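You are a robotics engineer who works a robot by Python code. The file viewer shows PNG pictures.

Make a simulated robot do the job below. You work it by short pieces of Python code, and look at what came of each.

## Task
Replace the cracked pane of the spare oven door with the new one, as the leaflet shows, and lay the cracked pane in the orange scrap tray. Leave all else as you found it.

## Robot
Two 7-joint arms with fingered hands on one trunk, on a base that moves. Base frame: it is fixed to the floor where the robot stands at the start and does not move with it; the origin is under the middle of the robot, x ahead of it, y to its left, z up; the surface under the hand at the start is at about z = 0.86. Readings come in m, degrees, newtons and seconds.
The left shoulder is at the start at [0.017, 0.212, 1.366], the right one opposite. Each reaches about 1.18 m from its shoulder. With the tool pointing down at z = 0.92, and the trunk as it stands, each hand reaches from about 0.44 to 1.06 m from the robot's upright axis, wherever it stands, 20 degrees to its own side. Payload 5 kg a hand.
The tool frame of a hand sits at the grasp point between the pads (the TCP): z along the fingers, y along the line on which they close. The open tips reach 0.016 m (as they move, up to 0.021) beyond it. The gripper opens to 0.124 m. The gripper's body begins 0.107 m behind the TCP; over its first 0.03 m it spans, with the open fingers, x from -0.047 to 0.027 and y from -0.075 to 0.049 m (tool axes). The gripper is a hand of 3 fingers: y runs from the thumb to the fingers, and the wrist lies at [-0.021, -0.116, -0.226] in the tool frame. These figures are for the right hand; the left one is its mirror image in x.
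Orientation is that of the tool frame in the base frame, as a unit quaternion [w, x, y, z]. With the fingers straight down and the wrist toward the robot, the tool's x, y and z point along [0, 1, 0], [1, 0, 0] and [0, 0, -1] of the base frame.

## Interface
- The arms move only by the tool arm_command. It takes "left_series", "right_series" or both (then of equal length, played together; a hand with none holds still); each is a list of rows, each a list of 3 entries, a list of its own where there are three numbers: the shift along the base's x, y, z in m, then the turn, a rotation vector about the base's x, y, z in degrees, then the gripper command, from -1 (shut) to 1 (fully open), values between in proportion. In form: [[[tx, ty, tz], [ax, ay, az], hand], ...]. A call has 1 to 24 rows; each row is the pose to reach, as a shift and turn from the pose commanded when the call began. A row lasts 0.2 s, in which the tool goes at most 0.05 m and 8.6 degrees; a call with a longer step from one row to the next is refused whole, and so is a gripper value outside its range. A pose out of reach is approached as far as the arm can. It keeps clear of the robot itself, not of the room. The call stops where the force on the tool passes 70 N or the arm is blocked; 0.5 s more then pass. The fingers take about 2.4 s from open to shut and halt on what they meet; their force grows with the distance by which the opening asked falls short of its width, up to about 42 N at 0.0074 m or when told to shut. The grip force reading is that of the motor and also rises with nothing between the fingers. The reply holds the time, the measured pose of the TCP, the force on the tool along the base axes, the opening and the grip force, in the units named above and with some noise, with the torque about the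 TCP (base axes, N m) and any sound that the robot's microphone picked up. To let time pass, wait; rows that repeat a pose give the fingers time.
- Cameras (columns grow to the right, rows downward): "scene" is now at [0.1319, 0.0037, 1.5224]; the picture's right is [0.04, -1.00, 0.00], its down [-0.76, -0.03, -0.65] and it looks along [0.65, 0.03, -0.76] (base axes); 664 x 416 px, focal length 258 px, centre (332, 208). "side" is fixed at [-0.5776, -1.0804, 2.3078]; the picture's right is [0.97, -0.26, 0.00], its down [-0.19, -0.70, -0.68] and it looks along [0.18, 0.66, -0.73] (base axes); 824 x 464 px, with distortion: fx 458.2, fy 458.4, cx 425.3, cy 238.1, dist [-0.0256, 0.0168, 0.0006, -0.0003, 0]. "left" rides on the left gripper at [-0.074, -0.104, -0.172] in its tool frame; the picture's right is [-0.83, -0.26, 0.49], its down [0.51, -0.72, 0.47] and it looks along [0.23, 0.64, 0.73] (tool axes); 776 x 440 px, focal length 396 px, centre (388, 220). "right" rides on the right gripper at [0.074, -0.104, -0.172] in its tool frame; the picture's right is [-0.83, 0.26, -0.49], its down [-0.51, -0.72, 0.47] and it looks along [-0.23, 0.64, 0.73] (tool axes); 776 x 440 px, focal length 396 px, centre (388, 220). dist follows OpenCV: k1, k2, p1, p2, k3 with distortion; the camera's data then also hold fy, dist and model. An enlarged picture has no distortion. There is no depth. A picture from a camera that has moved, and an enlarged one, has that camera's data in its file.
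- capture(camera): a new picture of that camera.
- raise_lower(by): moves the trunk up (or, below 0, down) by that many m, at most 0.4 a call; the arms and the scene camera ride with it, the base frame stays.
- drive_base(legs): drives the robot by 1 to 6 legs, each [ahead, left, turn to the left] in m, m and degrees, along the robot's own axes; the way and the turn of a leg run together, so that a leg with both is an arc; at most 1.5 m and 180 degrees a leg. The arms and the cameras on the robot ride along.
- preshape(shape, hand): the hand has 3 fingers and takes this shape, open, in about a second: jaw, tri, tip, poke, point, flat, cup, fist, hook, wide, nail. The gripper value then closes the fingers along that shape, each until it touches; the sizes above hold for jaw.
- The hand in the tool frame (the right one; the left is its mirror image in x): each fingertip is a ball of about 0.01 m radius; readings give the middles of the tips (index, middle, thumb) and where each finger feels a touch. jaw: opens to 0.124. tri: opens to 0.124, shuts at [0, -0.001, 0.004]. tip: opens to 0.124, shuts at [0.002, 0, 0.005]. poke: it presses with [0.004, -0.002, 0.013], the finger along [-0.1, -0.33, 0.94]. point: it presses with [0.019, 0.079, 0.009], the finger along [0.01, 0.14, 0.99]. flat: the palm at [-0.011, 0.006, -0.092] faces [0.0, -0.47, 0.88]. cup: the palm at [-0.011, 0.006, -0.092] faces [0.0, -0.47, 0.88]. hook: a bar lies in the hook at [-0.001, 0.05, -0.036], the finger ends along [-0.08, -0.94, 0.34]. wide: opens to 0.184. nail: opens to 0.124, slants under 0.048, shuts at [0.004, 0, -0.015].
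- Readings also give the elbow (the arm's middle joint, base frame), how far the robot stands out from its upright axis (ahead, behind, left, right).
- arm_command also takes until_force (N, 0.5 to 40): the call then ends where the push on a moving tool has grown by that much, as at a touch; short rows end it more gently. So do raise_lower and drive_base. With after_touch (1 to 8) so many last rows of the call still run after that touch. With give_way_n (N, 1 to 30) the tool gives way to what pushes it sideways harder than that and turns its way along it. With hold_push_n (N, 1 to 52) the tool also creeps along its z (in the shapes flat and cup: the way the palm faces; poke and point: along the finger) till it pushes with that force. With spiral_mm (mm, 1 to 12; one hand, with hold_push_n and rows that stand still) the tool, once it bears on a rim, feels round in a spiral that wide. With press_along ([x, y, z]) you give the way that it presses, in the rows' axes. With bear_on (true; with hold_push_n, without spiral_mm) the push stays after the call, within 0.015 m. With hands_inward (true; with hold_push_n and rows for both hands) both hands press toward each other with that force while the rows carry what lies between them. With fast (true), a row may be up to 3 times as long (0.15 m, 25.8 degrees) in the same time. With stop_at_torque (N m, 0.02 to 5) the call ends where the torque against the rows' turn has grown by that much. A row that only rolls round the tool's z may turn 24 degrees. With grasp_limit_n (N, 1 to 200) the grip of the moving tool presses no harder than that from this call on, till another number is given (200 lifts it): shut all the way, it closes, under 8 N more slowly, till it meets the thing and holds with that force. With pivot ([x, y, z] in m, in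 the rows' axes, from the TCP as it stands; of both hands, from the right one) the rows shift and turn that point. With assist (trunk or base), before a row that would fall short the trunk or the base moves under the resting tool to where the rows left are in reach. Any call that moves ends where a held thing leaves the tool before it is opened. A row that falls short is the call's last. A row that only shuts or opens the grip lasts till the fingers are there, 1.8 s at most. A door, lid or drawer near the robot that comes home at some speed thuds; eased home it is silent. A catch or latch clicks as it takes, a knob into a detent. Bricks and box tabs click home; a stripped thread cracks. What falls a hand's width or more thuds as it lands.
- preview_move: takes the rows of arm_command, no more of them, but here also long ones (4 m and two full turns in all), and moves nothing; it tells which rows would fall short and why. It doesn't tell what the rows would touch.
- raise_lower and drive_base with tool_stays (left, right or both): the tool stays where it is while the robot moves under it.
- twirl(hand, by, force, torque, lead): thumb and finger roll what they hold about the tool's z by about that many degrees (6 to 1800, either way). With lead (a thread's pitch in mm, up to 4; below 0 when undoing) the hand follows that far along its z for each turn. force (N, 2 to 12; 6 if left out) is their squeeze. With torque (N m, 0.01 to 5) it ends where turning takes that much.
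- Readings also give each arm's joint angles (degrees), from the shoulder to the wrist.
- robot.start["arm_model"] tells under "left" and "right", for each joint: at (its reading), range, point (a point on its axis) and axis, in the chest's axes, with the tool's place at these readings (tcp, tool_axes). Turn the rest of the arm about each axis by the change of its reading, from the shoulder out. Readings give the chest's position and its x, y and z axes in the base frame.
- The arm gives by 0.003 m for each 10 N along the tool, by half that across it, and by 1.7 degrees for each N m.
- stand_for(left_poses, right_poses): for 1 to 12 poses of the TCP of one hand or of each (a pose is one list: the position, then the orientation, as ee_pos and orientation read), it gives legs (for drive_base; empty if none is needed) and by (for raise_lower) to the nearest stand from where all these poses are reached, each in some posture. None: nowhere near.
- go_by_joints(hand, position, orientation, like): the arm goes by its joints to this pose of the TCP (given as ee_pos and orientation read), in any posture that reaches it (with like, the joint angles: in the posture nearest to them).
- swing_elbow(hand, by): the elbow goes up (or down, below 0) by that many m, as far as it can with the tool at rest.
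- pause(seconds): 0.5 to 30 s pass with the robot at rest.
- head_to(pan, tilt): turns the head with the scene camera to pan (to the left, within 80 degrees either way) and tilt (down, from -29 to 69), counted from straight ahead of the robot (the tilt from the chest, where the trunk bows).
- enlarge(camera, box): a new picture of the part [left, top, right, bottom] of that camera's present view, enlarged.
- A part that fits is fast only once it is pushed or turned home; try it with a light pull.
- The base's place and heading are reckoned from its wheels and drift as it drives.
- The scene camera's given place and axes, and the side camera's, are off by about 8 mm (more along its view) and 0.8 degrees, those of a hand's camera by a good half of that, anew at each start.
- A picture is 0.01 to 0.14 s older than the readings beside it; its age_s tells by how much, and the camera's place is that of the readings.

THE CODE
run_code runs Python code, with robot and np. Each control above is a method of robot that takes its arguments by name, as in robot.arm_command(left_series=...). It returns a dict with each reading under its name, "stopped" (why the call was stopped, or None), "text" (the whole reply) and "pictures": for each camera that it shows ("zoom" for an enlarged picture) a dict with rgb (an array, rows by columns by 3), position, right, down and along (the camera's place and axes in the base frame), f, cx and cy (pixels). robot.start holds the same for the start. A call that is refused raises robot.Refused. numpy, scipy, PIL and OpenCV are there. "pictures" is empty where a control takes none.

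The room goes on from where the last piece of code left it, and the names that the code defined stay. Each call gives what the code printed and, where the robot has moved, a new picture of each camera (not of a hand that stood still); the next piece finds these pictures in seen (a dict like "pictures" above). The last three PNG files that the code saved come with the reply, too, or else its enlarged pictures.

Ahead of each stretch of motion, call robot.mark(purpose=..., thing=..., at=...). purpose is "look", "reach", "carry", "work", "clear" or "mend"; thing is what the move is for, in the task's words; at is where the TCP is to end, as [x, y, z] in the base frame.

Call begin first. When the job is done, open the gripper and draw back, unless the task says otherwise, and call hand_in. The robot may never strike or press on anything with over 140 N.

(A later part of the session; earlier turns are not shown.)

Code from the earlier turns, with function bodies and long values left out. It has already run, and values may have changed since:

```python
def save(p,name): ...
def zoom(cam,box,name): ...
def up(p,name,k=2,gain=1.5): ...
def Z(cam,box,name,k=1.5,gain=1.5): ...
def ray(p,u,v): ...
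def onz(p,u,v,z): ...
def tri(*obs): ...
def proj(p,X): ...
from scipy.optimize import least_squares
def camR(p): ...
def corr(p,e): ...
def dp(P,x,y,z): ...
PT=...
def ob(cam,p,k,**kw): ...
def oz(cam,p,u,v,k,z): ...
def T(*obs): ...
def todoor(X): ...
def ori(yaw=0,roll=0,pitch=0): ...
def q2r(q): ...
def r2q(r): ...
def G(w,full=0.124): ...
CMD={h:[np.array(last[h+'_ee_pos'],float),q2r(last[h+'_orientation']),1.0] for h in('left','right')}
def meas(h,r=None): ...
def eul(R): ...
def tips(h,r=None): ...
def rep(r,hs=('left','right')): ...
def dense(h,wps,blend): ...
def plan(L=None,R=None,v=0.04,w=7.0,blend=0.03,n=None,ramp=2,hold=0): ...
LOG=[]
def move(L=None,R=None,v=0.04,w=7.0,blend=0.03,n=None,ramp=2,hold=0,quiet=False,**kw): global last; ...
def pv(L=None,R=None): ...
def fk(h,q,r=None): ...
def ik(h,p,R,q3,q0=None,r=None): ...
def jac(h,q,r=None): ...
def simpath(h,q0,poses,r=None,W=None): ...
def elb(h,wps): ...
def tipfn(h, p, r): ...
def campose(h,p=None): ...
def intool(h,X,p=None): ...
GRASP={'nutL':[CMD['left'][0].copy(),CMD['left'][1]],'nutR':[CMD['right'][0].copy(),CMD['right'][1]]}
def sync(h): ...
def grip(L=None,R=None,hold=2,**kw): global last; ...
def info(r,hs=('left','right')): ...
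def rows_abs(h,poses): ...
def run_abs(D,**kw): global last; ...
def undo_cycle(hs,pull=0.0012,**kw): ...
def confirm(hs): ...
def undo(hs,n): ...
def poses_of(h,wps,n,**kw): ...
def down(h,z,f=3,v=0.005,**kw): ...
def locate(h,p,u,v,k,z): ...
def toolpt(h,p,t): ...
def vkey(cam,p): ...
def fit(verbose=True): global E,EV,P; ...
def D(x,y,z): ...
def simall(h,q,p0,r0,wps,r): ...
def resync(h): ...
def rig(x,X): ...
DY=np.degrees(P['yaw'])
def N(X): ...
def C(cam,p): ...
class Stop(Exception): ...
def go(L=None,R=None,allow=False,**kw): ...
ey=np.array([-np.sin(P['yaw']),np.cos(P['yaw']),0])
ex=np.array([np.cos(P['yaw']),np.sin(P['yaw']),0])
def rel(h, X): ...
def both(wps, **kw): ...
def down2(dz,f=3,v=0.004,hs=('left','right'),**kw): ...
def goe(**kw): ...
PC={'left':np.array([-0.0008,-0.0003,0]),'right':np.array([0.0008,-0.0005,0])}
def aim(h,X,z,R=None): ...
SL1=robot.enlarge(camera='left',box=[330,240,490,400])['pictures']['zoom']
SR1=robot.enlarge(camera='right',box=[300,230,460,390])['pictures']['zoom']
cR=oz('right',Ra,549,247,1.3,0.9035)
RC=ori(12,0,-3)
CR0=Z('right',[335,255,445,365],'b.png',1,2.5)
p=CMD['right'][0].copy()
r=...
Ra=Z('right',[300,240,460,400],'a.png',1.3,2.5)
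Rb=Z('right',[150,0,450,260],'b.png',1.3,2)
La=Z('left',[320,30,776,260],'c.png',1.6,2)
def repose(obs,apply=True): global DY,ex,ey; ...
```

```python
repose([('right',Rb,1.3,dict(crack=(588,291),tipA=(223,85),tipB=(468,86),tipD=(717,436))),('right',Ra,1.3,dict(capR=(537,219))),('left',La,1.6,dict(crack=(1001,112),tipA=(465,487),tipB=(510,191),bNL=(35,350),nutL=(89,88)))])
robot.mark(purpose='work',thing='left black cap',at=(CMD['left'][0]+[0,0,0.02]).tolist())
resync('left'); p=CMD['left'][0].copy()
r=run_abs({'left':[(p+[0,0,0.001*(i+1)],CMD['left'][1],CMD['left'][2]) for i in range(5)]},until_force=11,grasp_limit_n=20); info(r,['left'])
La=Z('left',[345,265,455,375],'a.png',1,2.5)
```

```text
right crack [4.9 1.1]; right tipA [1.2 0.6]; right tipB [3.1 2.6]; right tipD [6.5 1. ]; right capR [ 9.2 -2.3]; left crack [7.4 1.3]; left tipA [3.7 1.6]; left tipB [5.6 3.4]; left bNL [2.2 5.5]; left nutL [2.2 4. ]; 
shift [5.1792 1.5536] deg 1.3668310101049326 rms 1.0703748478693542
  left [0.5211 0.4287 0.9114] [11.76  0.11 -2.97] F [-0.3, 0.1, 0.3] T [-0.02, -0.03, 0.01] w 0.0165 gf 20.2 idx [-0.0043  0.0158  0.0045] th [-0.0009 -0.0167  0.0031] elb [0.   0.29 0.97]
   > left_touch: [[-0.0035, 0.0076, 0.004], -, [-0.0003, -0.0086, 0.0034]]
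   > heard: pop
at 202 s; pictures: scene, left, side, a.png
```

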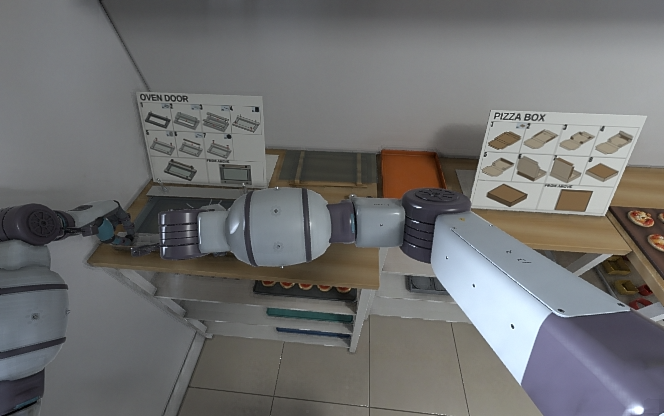

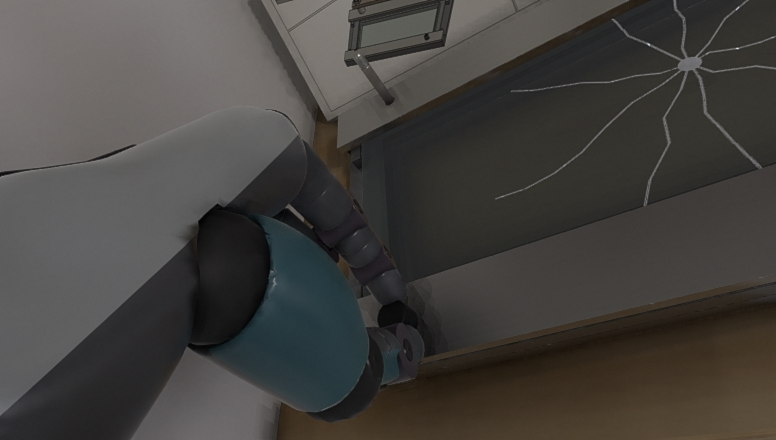

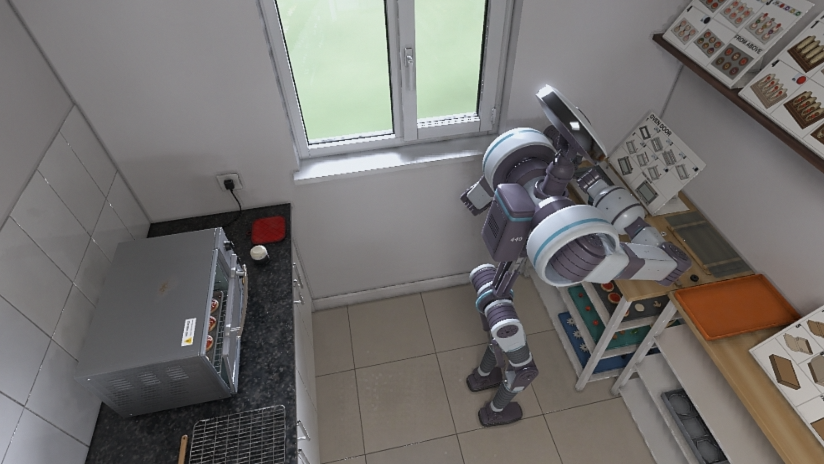

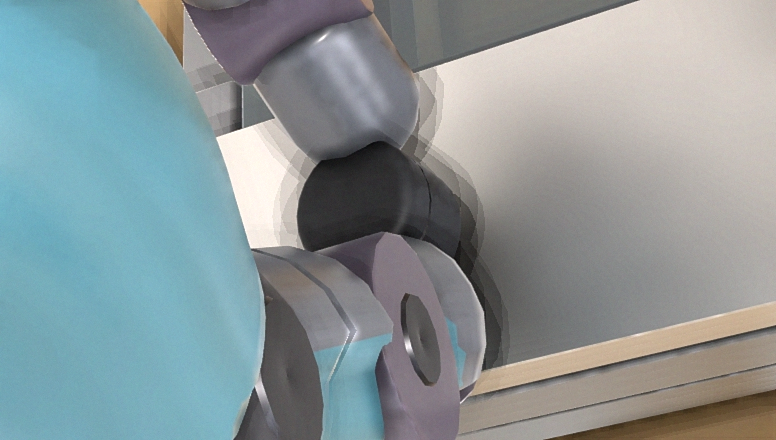

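```python
def tool_at(h,p,u,v,k,zt):
    pp,Rt=campose(h,p); o,d=ray(C(h,p),u/k,v/k); o=Rt.inv().apply(o-pp); d=Rt.inv().apply(d); return (o+d*(zt-o[2])/d[2]).round(4)
print('left cap in tool',tool_at('left',La,355,205,1,0.0035),'right spacer in tool',tool_at('right',SR1,430,177,1,-0.004),'left spacer',tool_at('left',SL1,310,195,1,-0.005))
print('right cap now',tool_at('right',Ra,537,219,1.3,0.0135), 'first try',tool_at('right',CR0,393,186,1,0.003))
cR=oz('right',Ra,537,219,1.3,0.9035)
PC['right']=np.array([0.002,-0.0008,0.003]); PC['left']=np.array([-0.002,-0.0005,0.003])
tr=aim('right',cR,0.9072); print(tr,CMD['right'][0])
robot.mark(purpose='reach',thing='right black cap',at=tr.tolist())
pl=CMD['left'][0]
r=go(L=[(pl+[0,0,0.012],),(pl+[0,0,0.02],)],R=[(tr+[0,0,0.006],RC,G(0.034)),(tr,RC,G(0.034))],v=0.005,blend=0.003,grasp_limit_n=12)
Ra=Z('right',[335,255,445,365],'b.png',1,2.5); La=Z('left',[345,265,475,385],'a.png',1,2.5)
```

```text
left cap in tool [-0.0008  0.0008  0.0035] right spacer in tool [ 0.0024  0.     -0.004 ] left spacer [ 0.0001  0.0015 -0.005 ]
right cap now [-0.0026  0.0051  0.0135] first try [ 0.0005 -0.0007  0.003 ]
[0.5147 0.1439 0.9072] [0.5065 0.1474 0.9197]
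  left [0.5214 0.4275 0.9308] [11.78  0.03 -3.  ] F [0.4, -0.2, -0.5] T [0.01, 0.02, -0.02] w 0.0168 gf 11.9 idx [-0.0025  0.0155  0.0043] th [-0.0023 -0.0171  0.0027] elb [0.   0.3  0.97]
  right [0.5169 0.1433 0.9047] [12.1  -0.03 -3.01] F [0.1, 0.0, -0.6] T [-0.02, -0.02, -0.03] w 0.0353 gf 0.0 idx [0.0013 0.027  0.0053] th [ 0.0001 -0.0283  0.0042] elb [ 0.43 -0.34  1.13]
   > left_touch: [[-0.0018, 0.0077, 0.0039], -, [-0.0025, -0.0093, 0.0043]]
at 204 s; pictures: scene, right, left, side, b.png, a.png
```

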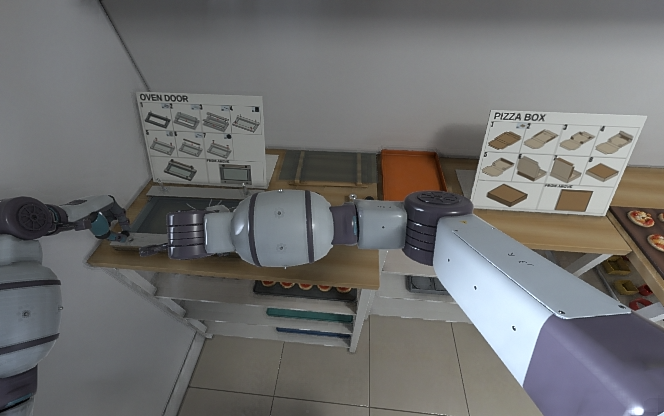

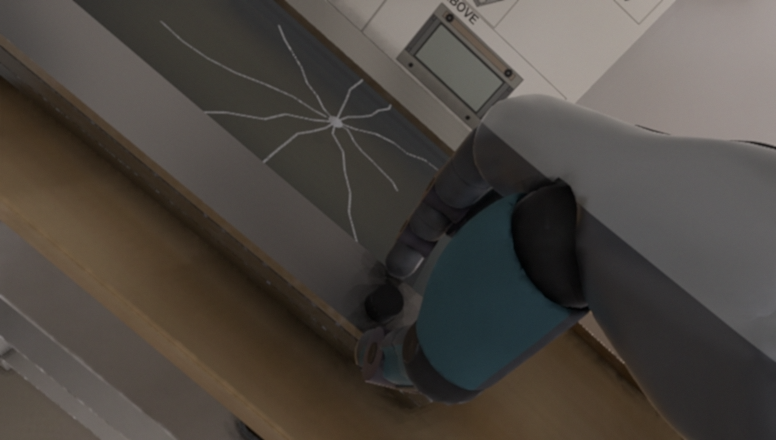

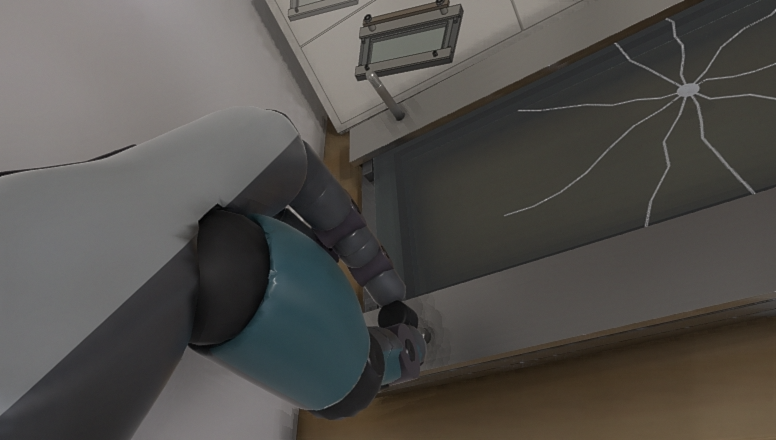

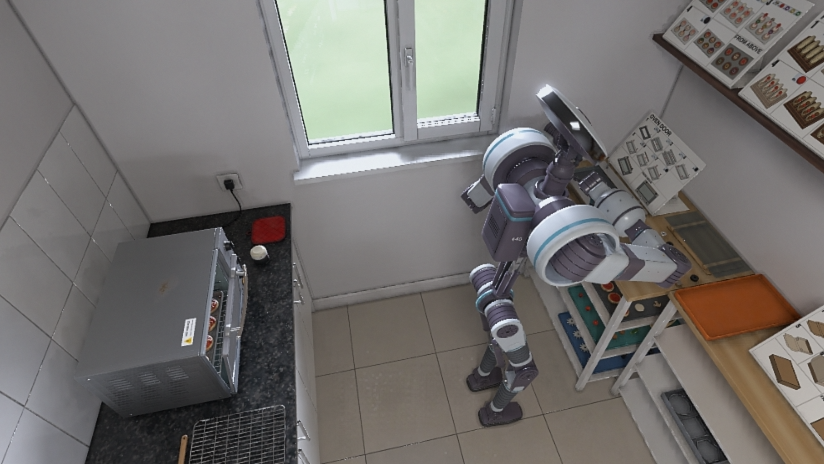

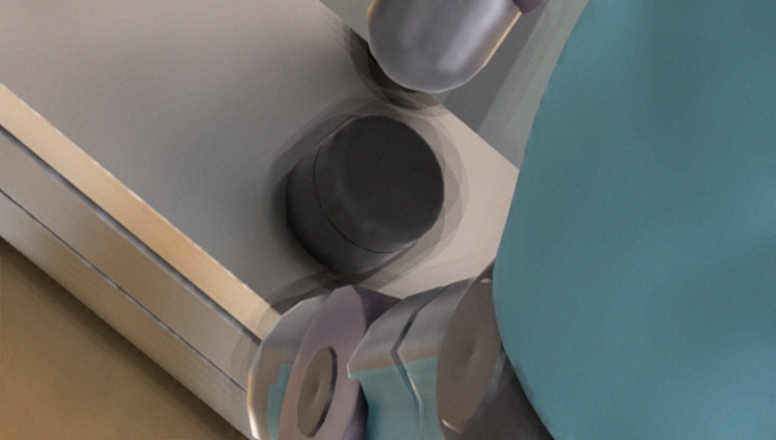

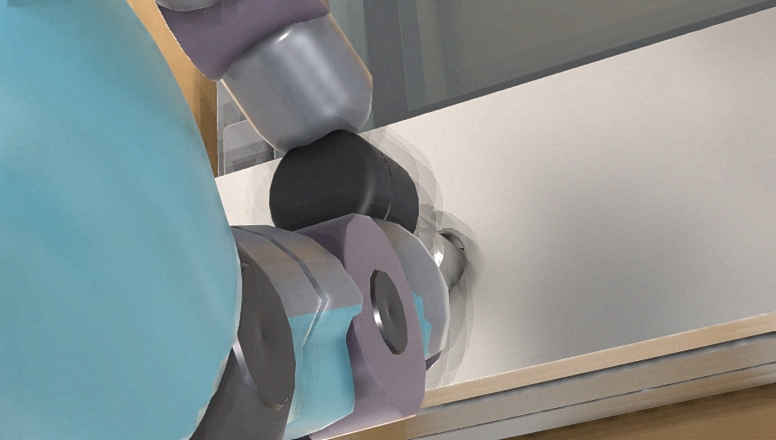

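```python
zt=(campose('right')[0][2]+meas('right')[0][2])/2-0.9035
t=tool_at('right',Ra,387,177,1,zt); print(zt,t,meas('right')[0])
d=CMD['right'][1].apply([t[0]-0.0022,t[1]+0.0005,0]); d[2]=0.0033-zt; print(d)
p=CMD['right'][0]+d
r=run_abs({'right':[(p,RC,G(0.03)),(p,RC,G(0.026))]})
r=grip(R=G(0.008),grasp_limit_n=14); info(r,['right'])
Ra=Z('right',[335,255,445,365],'b.png',1,2.5)
```

```text
0.0012128534190708473 [ 0.0024 -0.001   0.0012] [0.5174 0.1425 0.9047]
[-0.0005  0.0001  0.0021]
  right [0.5167 0.1427 0.9067] [11.92 -0.17 -2.72] F [-0.61, -0.05, 0.74] T [-0.06, 0.2, -0.13] w 0.0162 gf 13.9 idx [0.0032 0.0151 0.0038] th [-0.0008 -0.0201  0.0042] elb [ 0.43 -0.34  1.13]
   > left_touch: [[-0.0022, 0.0078, 0.0044], -, [-0.0012, -0.0088, 0.0038]]
   > right_touch: [[0.0029, 0.0076, 0.0037], -, [-0.007, -0.022, 0.0148]]
at 207 s; pictures: scene, right, side, b.png
```

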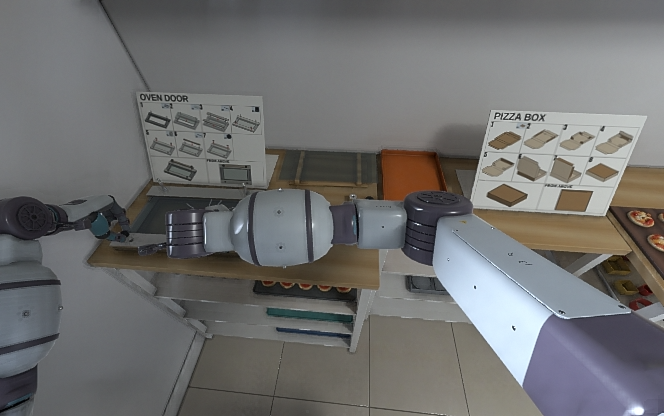

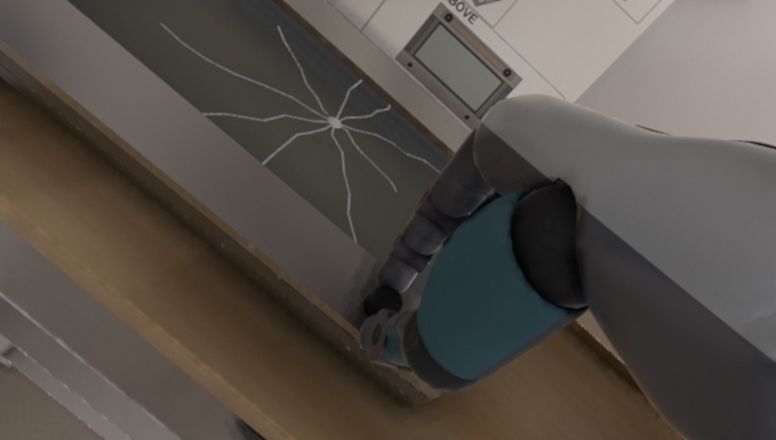

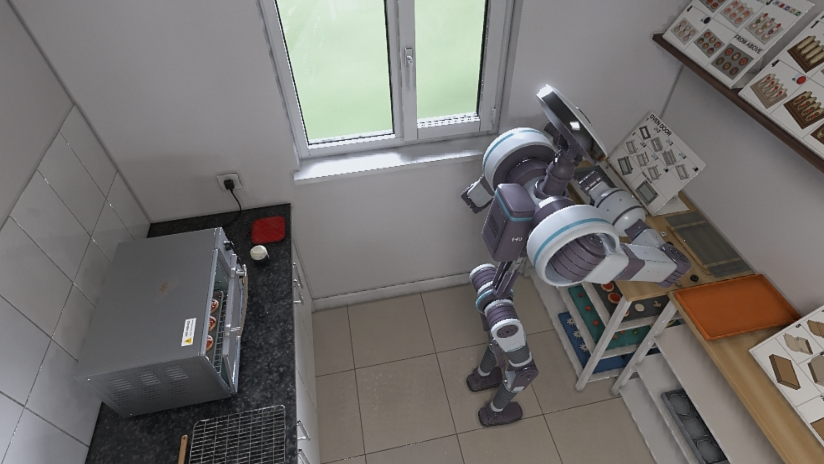

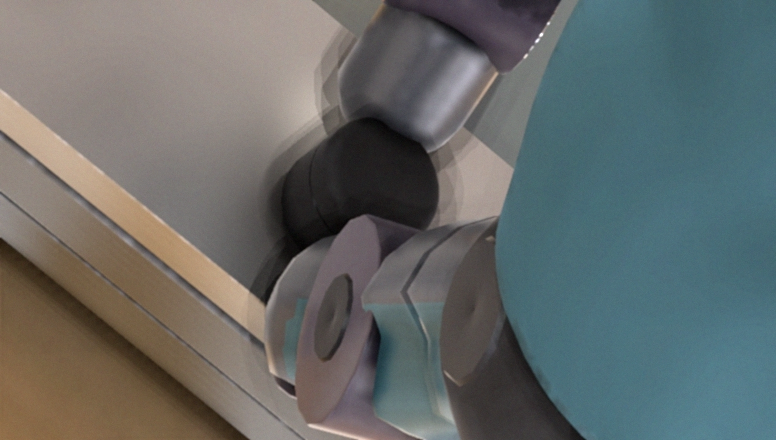

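```python
p=CMD['right'][0]+[0,0,0.0015]
r=run_abs({'right':[(CMD['right'][0],RC,G(0.024)),(p,RC,G(0.024)),(p,RC,G(0.024)),(p,RC,G(0.008)),(p,RC,G(0.008)),(p,RC,G(0.008))]},grasp_limit_n=14); info(r,['right'])
Ra=Z('right',[335,255,445,365],'b.png',1,2.5)
```

```text
right [0.5158 0.1407 0.9079] [12.14 -0.09 -2.83] F [-1.03, -0.73, 0.14] T [0.02, 0.01, -0.04] w 0.0123 gf 14.2 idx [0.0029 0.0163 0.0055] th [-0.001  -0.0177  0.0031] elb [ 0.43 -0.34  1.13]
   > left_touch: [[-0.0014, 0.0082, 0.004], -, [-0.0011, -0.009, 0.0041]]
   > right_touch: [[0.0027, 0.0089, 0.0049], -, [0.0015, -0.0087, 0.0052]]
at 211 s; pictures: scene, right, side, b.png
```

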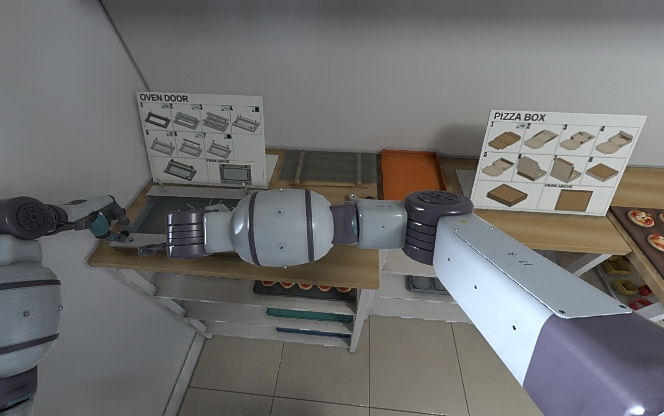

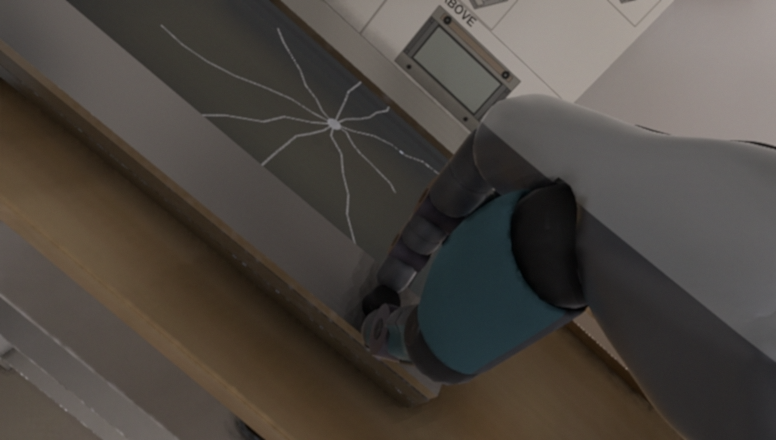

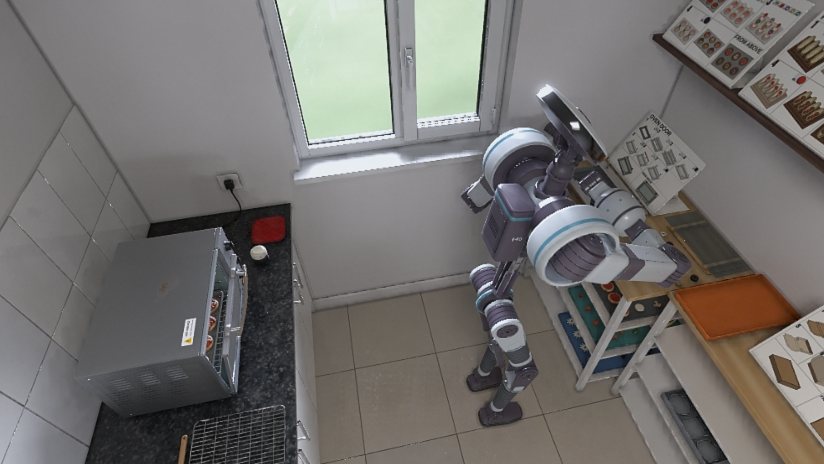

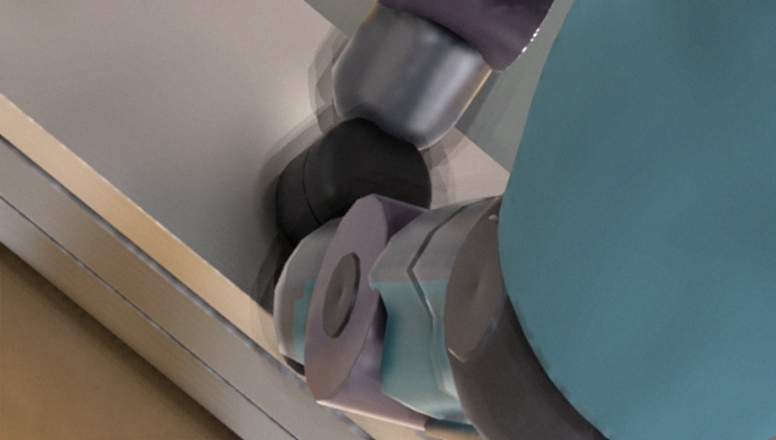

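```python
GRASP['cap']['right']=[CMD['right'][0].copy(),RC]
robot.mark(purpose='work',thing='right black cap',at=(CMD['right'][0]+[0,0,0.022]).tolist())
p=CMD['right'][0].copy()
r=run_abs({'right':[(p+[0,0,z],RC,G(0.004)) for z in (.001,.002,.003,.004,.006,.009,.013,.018,.022)]},until_force=12,grasp_limit_n=16); info(r,['right'])
Ra=Z('right',[305,255,445,375],'b.png',1,2.5)
```

```text
STOPPED stopped in row 9 (right hand): the held thing left the tool; the commanded pose is now the measured one
  right [0.5176 0.1448 0.9187] [12.1  -0.12 -3.  ] F [0.1, -0.1, 0.1] T [-0.01, -0.01, -0.01] w 0.0059 gf 13.3 idx [0.0044 0.0065 0.0029] th [ 0.0001 -0.0068  0.0013] elb [ 0.43 -0.34  1.14]
   > left_touch: [[-0.0025, 0.0075, 0.0038], -, [-0.001, -0.0086, 0.0036]]
   > stopped in row 9 (right hand): the held thing left the tool; the commanded pose is now the measured one
at 213 s; pictures: scene, right, side, b.png
```

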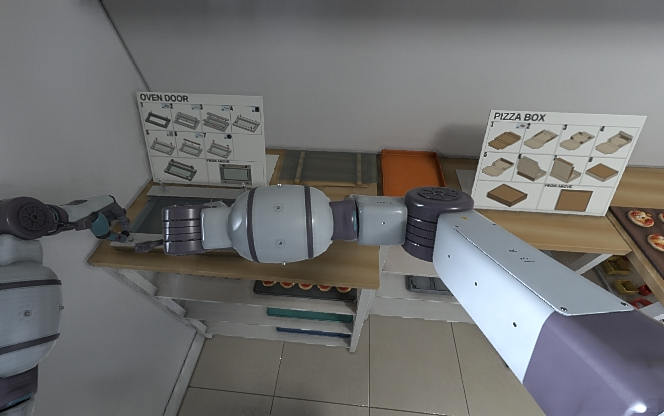

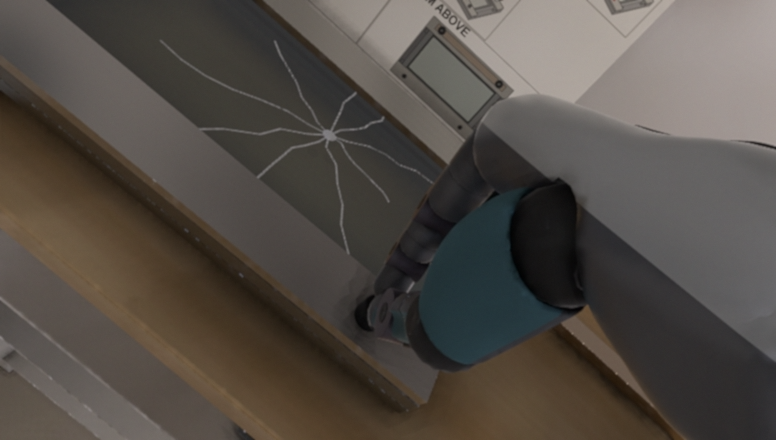

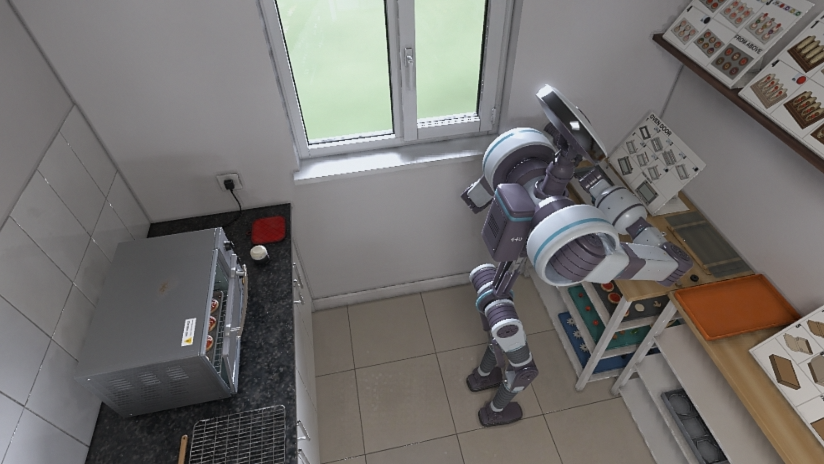

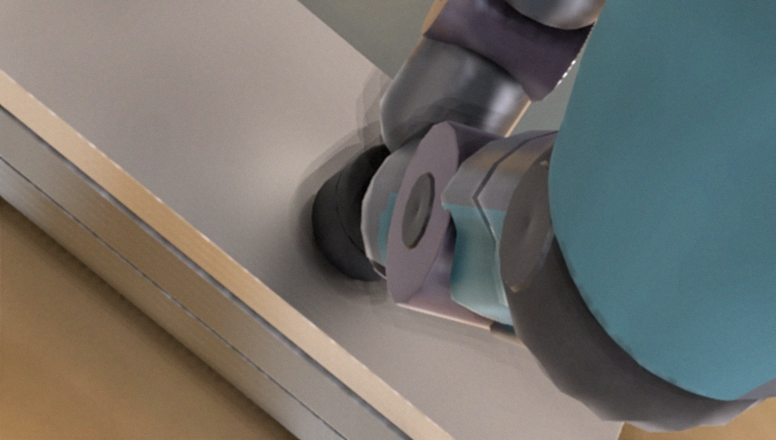

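```python
resync('right'); RC2=ori(50,0,-3)
robot.mark(purpose='mend',thing='right black cap',at=[0.516,0.143,0.906])
cR=np.array([0.5158,0.1440,0.9035])
tr=np.r_[(cR-RC2.apply([0.0025,-0.0005,0]))[:2],0.912]
r=go(R=[(CMD['right'][0]+[0,0,0.002],ori(25,0,-3),G(0.028)),(tr,RC2,G(0.032))],v=0.01,w=8,hold=1)
Ra=Z('right',[335,255,445,365],'b.png',1,2.5); print(meas('right')[0],CMD['right'][0])
```

```text
right [0.5164 0.1418 0.9119] [50.09 -0.19 -2.86] F [-0.5, 0.1, 0.0] T [-0.01, -0.01, 0.03] w 0.0313 gf 0.0 idx [0.0015 0.0252 0.0053] th [ 0.0002 -0.0263  0.0031] elb [ 0.45 -0.41  1.18]
   > left_touch: [[-0.0018, 0.0076, 0.004], -, [-0.0004, -0.0096, 0.0045]]
[0.5171 0.1424 0.9129] [0.518  0.1428 0.912 ]
at 215 s; pictures: scene, right, side, b.png
```

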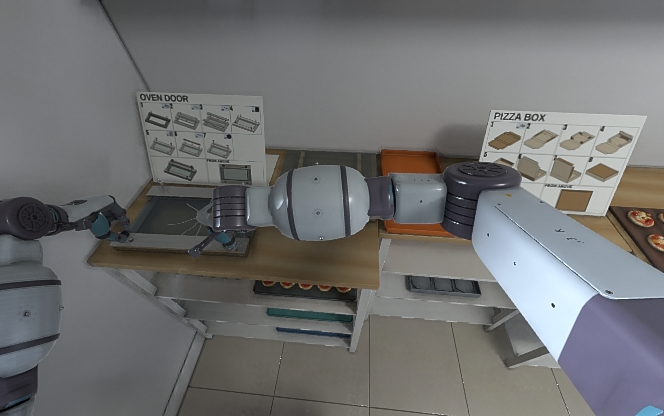

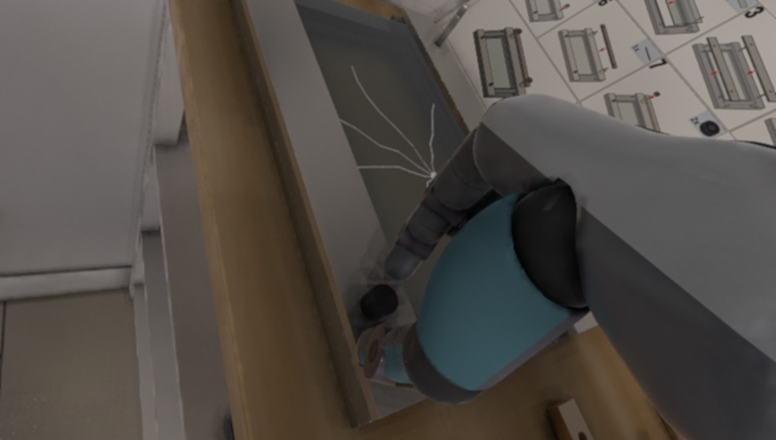

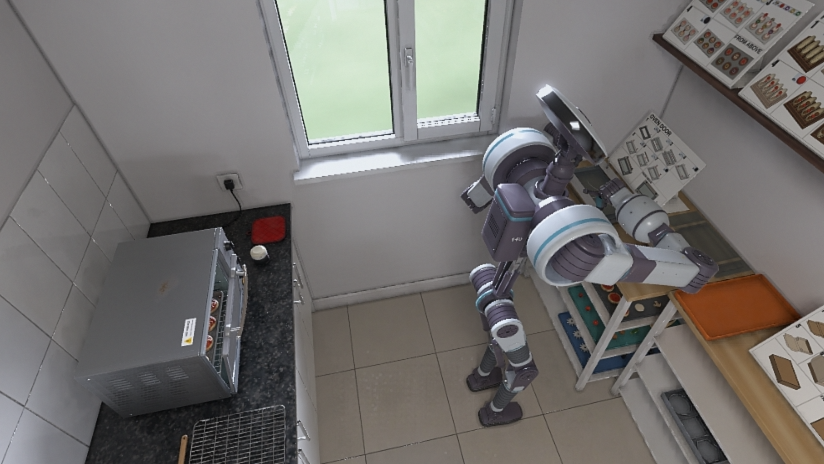

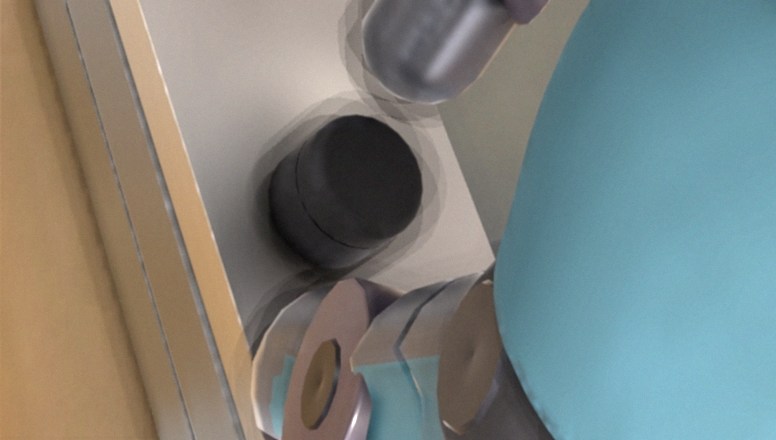

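```python
t=tool_at('right',Ra,368,175,1,0.0087); print(t)
d=RC2.apply([t[0]-0.0026,t[1]+0.0003,0]); d[2]=0; print(d)
p=CMD['right'][0]+d
r=run_abs({'right':[(p-[0,0,z],RC2,G(0.032)) for z in (0.001,0.003,0.005,0.006,0.007,0.008,0.009)]},until_force=3); info(r,['right'])
Ra=Z('right',[335,255,445,365],'a.png',1,2.5)
resync('right'); CMD['right'][1]=RC2
r=grip(R=G(0.004),grasp_limit_n=20,hold_push_n=4,hold=3); info(r,['right'])
Rb=Z('right',[335,255,445,365],'b.png',1,2.5)
```

```text
[0.0021 0.0024 0.0087]
[0.0021 0.0017 0.    ]
STOPPED stopped in row 4 (right hand): the force on the tool changed by as much as was asked; the commanded pose now lies on the row's line, as far along as the tool got
  right [0.5192 0.1432 0.9091] [50.03 -0.12 -2.84] F [-0.3, 0.3, 1.1] T [0.01, -0.02, 0.02] w 0.0319 gf 0.0 idx [0.0015 0.0252 0.0053] th [ 0.0002 -0.0263  0.0031] elb [ 0.46 -0.41  1.18]
   > left_touch: [[-0.0023, 0.0085, 0.004], -, [-0.0009, -0.0092, 0.0044]]
   > right_touch: [-, -, [0.0037, -0.0311, 0.0165]]
   > stopped in row 4 (right hand): the force on the tool changed by as much as was asked; the commanded pose now lies on the row's line, as far along as the tool got
  right [0.5194 0.1433 0.9079] [49.96 -0.02 -3.03] F [1.9, 0.58, 4.07] T [0.03, -0.06, -0.04] w 0.0114 gf 19.9 idx [0.0031 0.0142 0.0055] th [-0.0003 -0.0163  0.0032] elb [ 0.46 -0.4   1.18]
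   > left_touch: [[-0.0031, 0.0083, 0.0042], -, [-0.0006, -0.0086, 0.0028]]
   > right_touch: [[0.0031, 0.0065, 0.0054], -, [0.0024, -0.0095, 0.0038]]
at 219 s; pictures: scene, right, side, a.png, b.png
```

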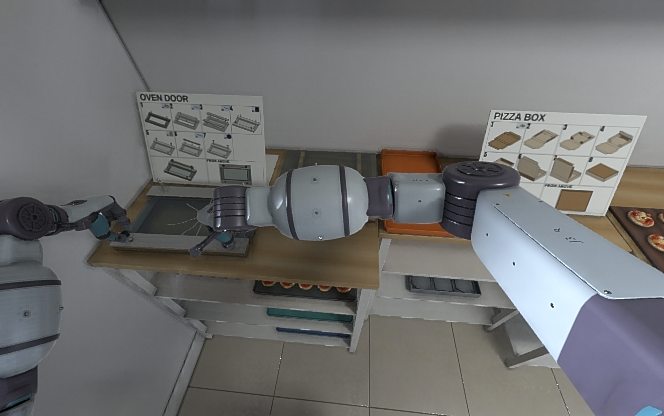

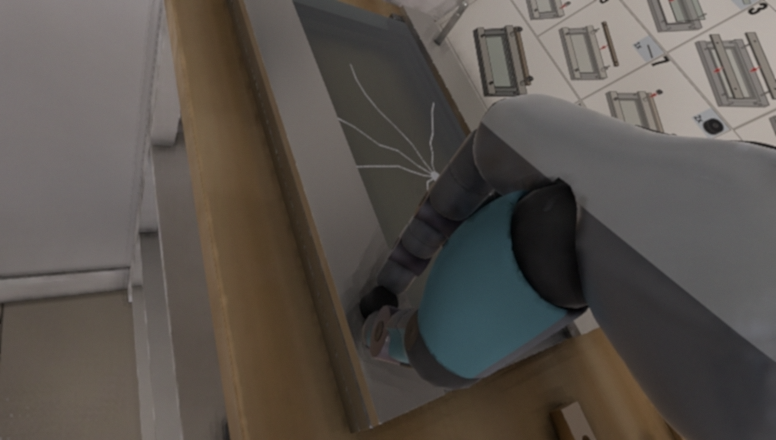

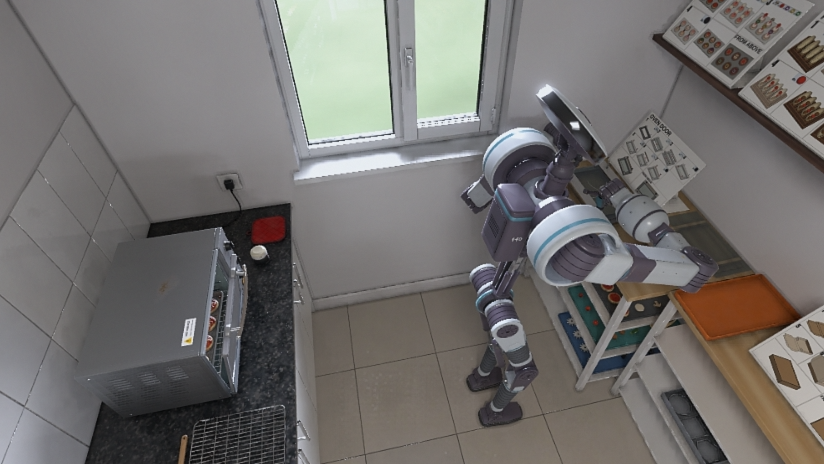

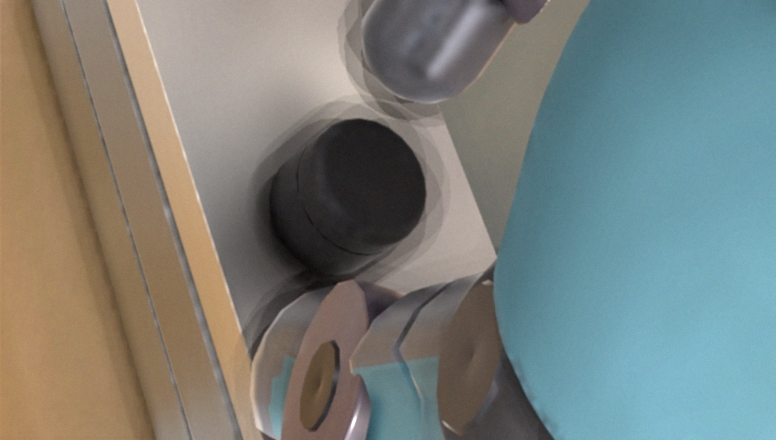

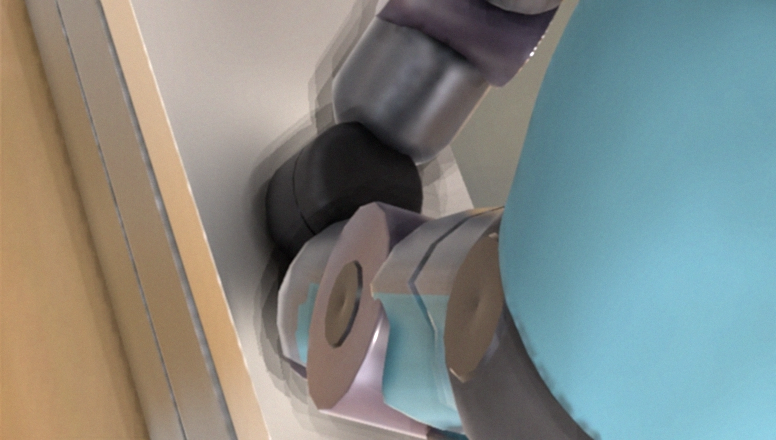

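```python
resync('right'); RC3=ori(50,0,0.5); p=CMD['right'][0].copy()
r=run_abs({'right':[(p,RC2,G(0.021)),(p,ori(50,0,-1),G(0.021)),(p-[0,0,0.0005],RC3,G(0.021)),(p-[0,0,0.001],RC3,G(0.021))]+[(p-[0,0,0.001],RC3,G(0.021))]*3},hold_push_n=6); info(r,['right'])
resync('right'); CMD['right'][1]=RC3
r=grip(R=G(0.004),grasp_limit_n=20,hold_push_n=6,hold=2); info(r,['right'])
Rb=Z('right',[335,255,445,365],'b.png',1,2.5)
```

```text
right [0.5185 0.1439 0.9084] [50.01  0.1   0.1 ] F [0.0, -1.32, 4.3] T [0.09, -0.04, 0.03] w 0.0189 gf 0.2 idx [0.0019 0.0182 0.0049] th [ 0.     -0.0209  0.0023] elb [ 0.46 -0.4   1.18]
   > left_touch: [[-0.0031, 0.0091, 0.0034], -, [-0.0011, -0.009, 0.004]]
   > right_touch: [[0.0066, 0.02, 0.0165], -, -]
  right [0.5204 0.144  0.907 ] [49.9   0.13  0.04] F [1.55, 0.52, 4.99] T [0.1, -0.02, -0.01] w 0.0124 gf 20.1 idx [0.0032 0.0131 0.005 ] th [-0.001  -0.0165  0.0027] elb [ 0.46 -0.4   1.18]
   > left_touch: [[-0.0035, 0.0092, 0.0042], -, [-0.001, -0.0093, 0.0026]]
   > right_touch: [[0.0033, 0.0085, 0.0076], -, [0.002, -0.0095, 0.0036]]
at 222 s; pictures: scene, right, side, b.png
```

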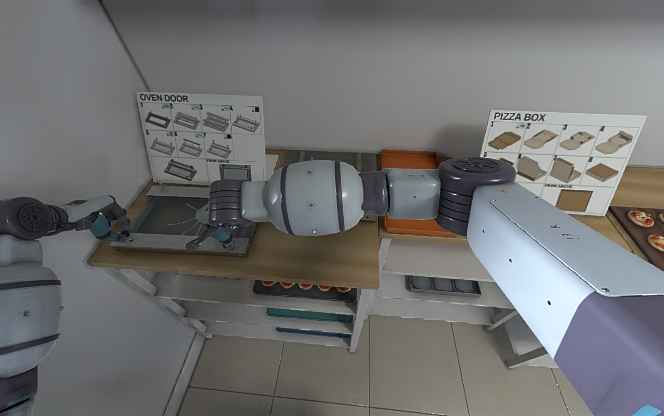

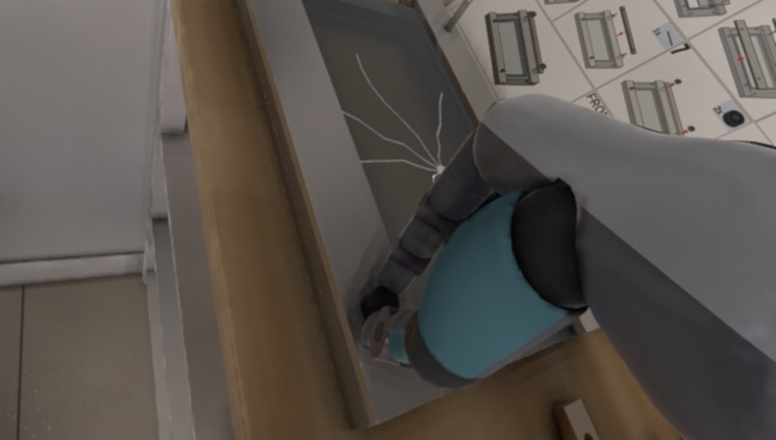

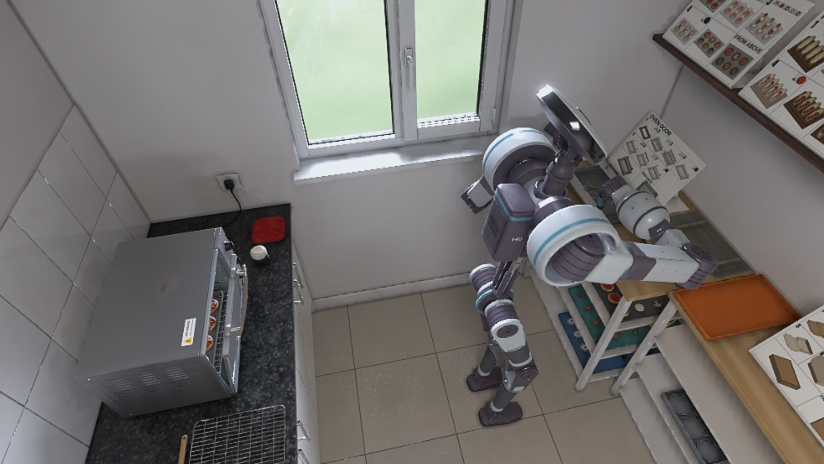

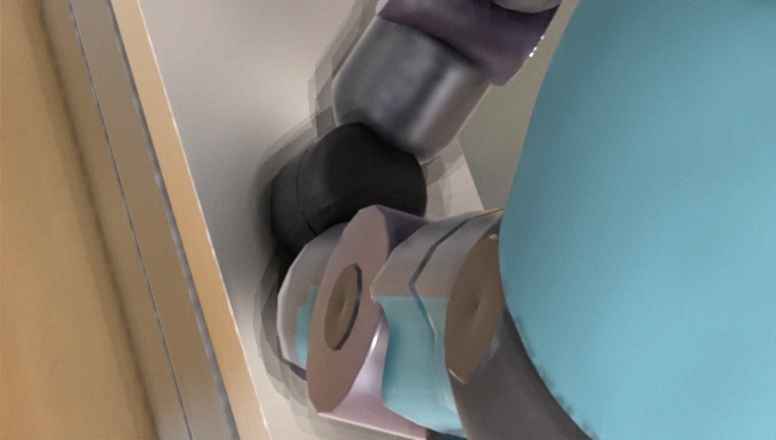

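```python
resync('right'); CMD['right'][1]=RC3; p=CMD['right'][0].copy()
robot.mark(purpose='work',thing='right black cap',at=(p+[0,0,0.02]).tolist())
r=run_abs({'right':[(p+[0,0,0.001*(i+1)],RC3,G(0.004)) for i in range(5)]},until_force=18); info(r,['right'])
Rb=Z('right',[335,255,445,365],'b.png',1,2.5)
```

```text
right [0.5187 0.1436 0.9094] [49.94  0.11  0.28] F [3.4, -1.2, -2.6] T [0.0, -0.04, 0.01] w 0.013 gf 18.9 idx [0.0032 0.0142 0.0053] th [-0.001  -0.0165  0.0027] elb [ 0.46 -0.39  1.18]
   > left_touch: [[-0.0032, 0.008, 0.0038], -, [-0.0025, -0.0089, 0.0038]]
   > right_touch: [[0.0031, 0.0086, 0.0061], -, [0.0022, -0.0091, 0.0048]]
at 223 s; pictures: scene, side, b.png
```

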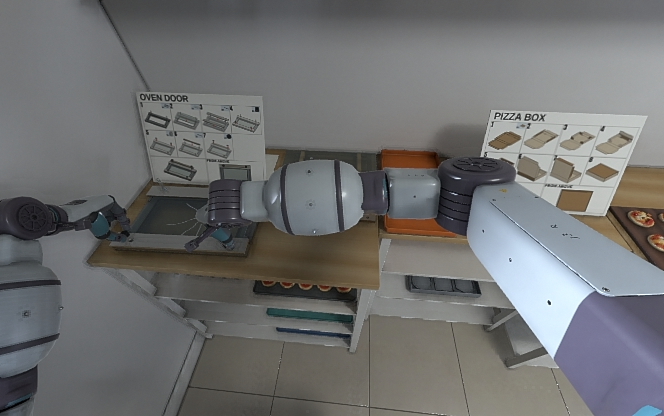

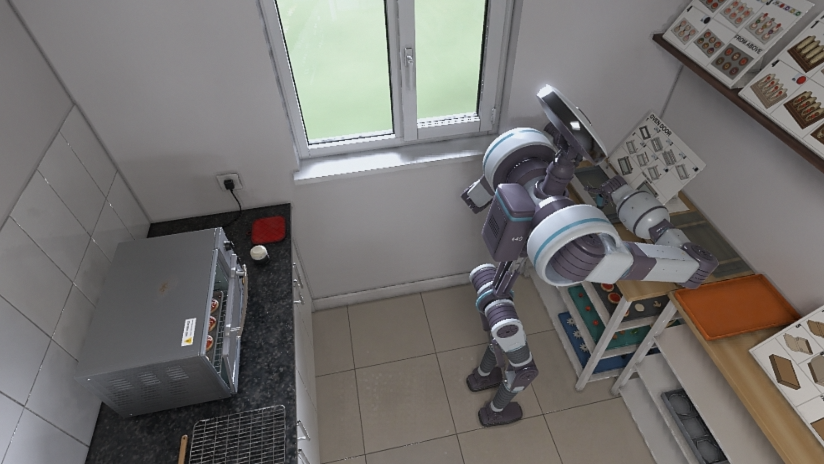

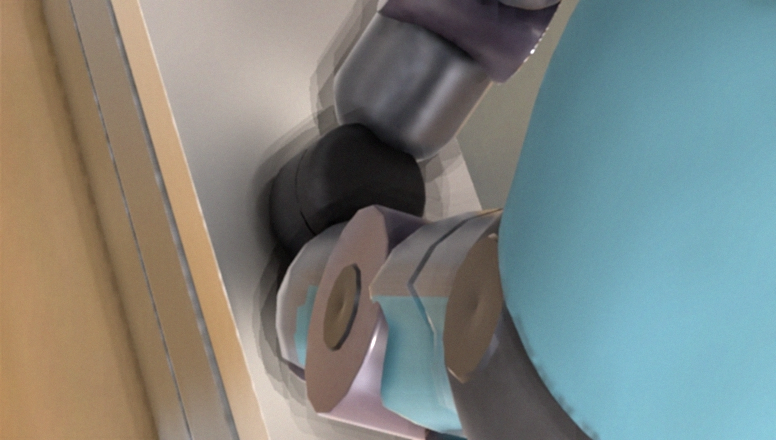

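```python
p=CMD['right'][0].copy()
r=run_abs({'right':[(p+np.array([0.0005,-0.0002,0.003])*(i+1)/3,RC3,G(0.004)) for i in range(3)]},until_force=12); info(r,['right'])
Rb=Z('right',[335,255,445,365],'b.png',1,2.5)
```

```text
right [0.5208 0.1441 0.9168] [49.94 -0.01  0.02] F [2.8, -0.3, 7.0] T [0.02, 0.0, -0.03] w 0.0099 gf 8.9 idx [0.004  0.0057 0.0033] th [ 0.0007 -0.0092  0.0003] elb [ 0.46 -0.4   1.19]
   > left_touch: [[-0.0034, 0.0094, 0.0041], -, [-0.0012, -0.0094, 0.0041]]
at 225 s; pictures: scene, right, side, b.png
```

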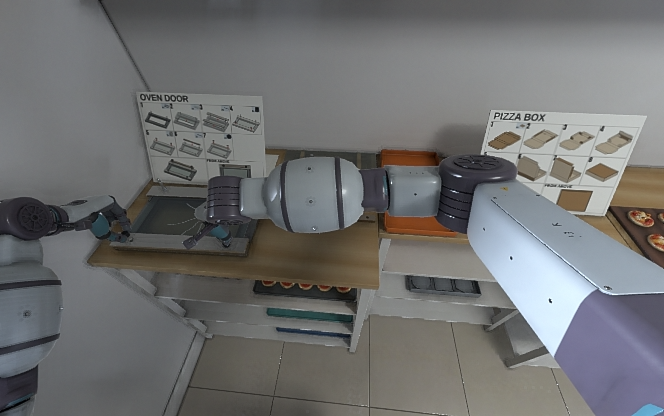

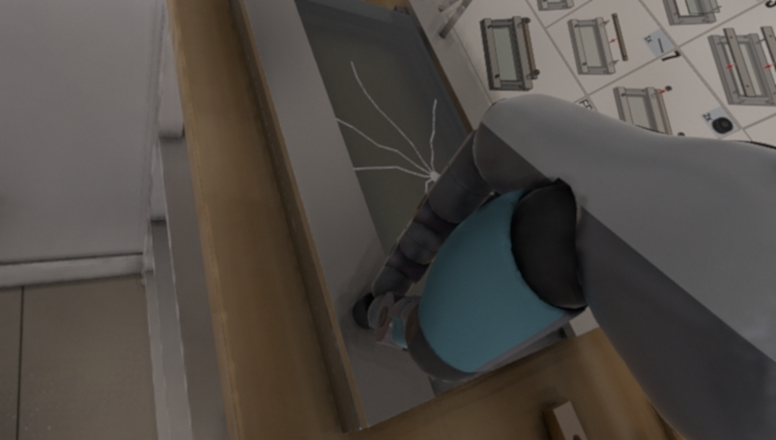

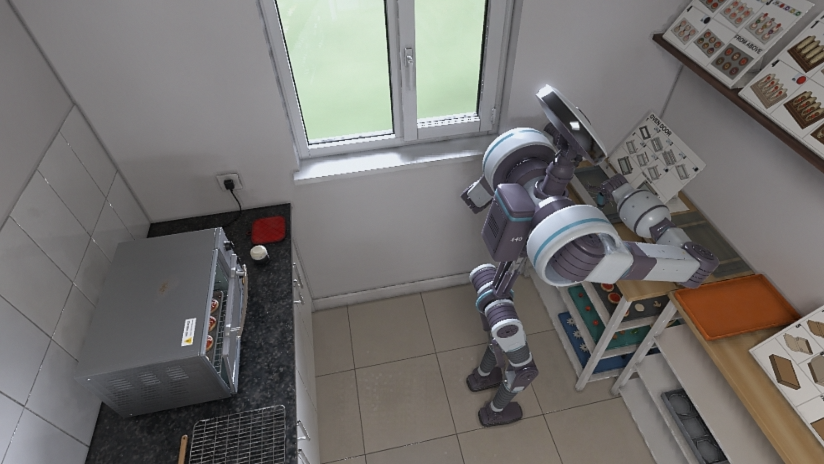

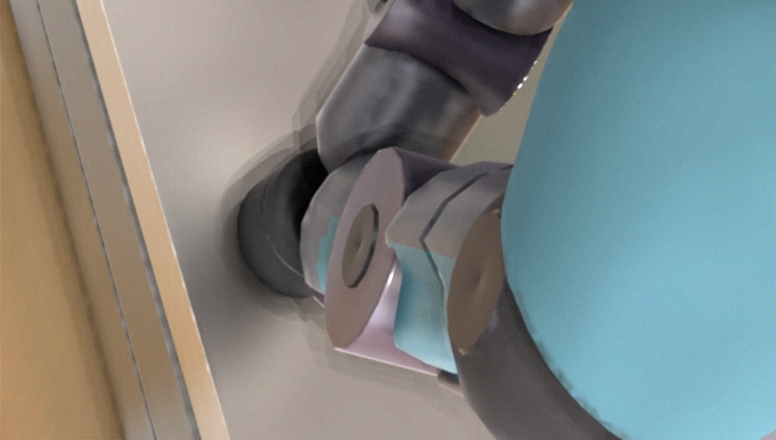

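```python
resync('right'); RC3=ori(50); p=CMD['right'][0].copy()
robot.mark(purpose='mend',thing='right black cap',at=[0.519,0.1435,0.925])
r=goe(R=[(np.r_[p[:2],0.925],RC3,G(0.03))],v=0.01)
r=robot.preshape(shape='nail',hand='right'); last=r; CMD['right'][2]=1.0; print(r['right_fingertips'],r['right_grip_width'])
r=grip(R=G(0.03),hold=1); info(r,['right'])
Rb=Z('right',[300,220,480,400],'b.png',1.3,2.5)
Sa=Z('scene',[175,205,265,265],'a.png',1.5,1.5)
```

```text
right [0.5208 0.1441 0.9213] [49.94  0.21  0.22] F [-0.1, 0.5, -0.8] T [-0.02, -0.01, 0.0] w 0.0295 gf 0.0 idx [0.0018 0.0239 0.0054] th [ 0.0003 -0.0259  0.0038] elb [ 0.46 -0.4   1.19]
   > left_touch: [[-0.0031, 0.0088, 0.0038], -, [-0.0014, -0.0089, 0.0037]]
[[-0.0001, 0.0703, 0.0027], [-0.0127, -0.0037, -0.0577], [-0.0004, -0.0729, 0.0019]] 0.1165
  right [0.5207 0.1441 0.9211] [49.95  0.23  0.23] F [0.0, 0.14, -0.02] T [0.01, 0.01, -0.01] w 0.0311 gf 0.1 idx [ 0.0043  0.025  -0.0147] th [ 0.0025 -0.0262 -0.0169] elb [ 0.46 -0.4   1.19]
   > left_touch: [[-0.0031, 0.009, 0.0037], -, [-0.0024, -0.0097, 0.0039]]
at 230 s; pictures: scene, right, side, b.png, a.png
```

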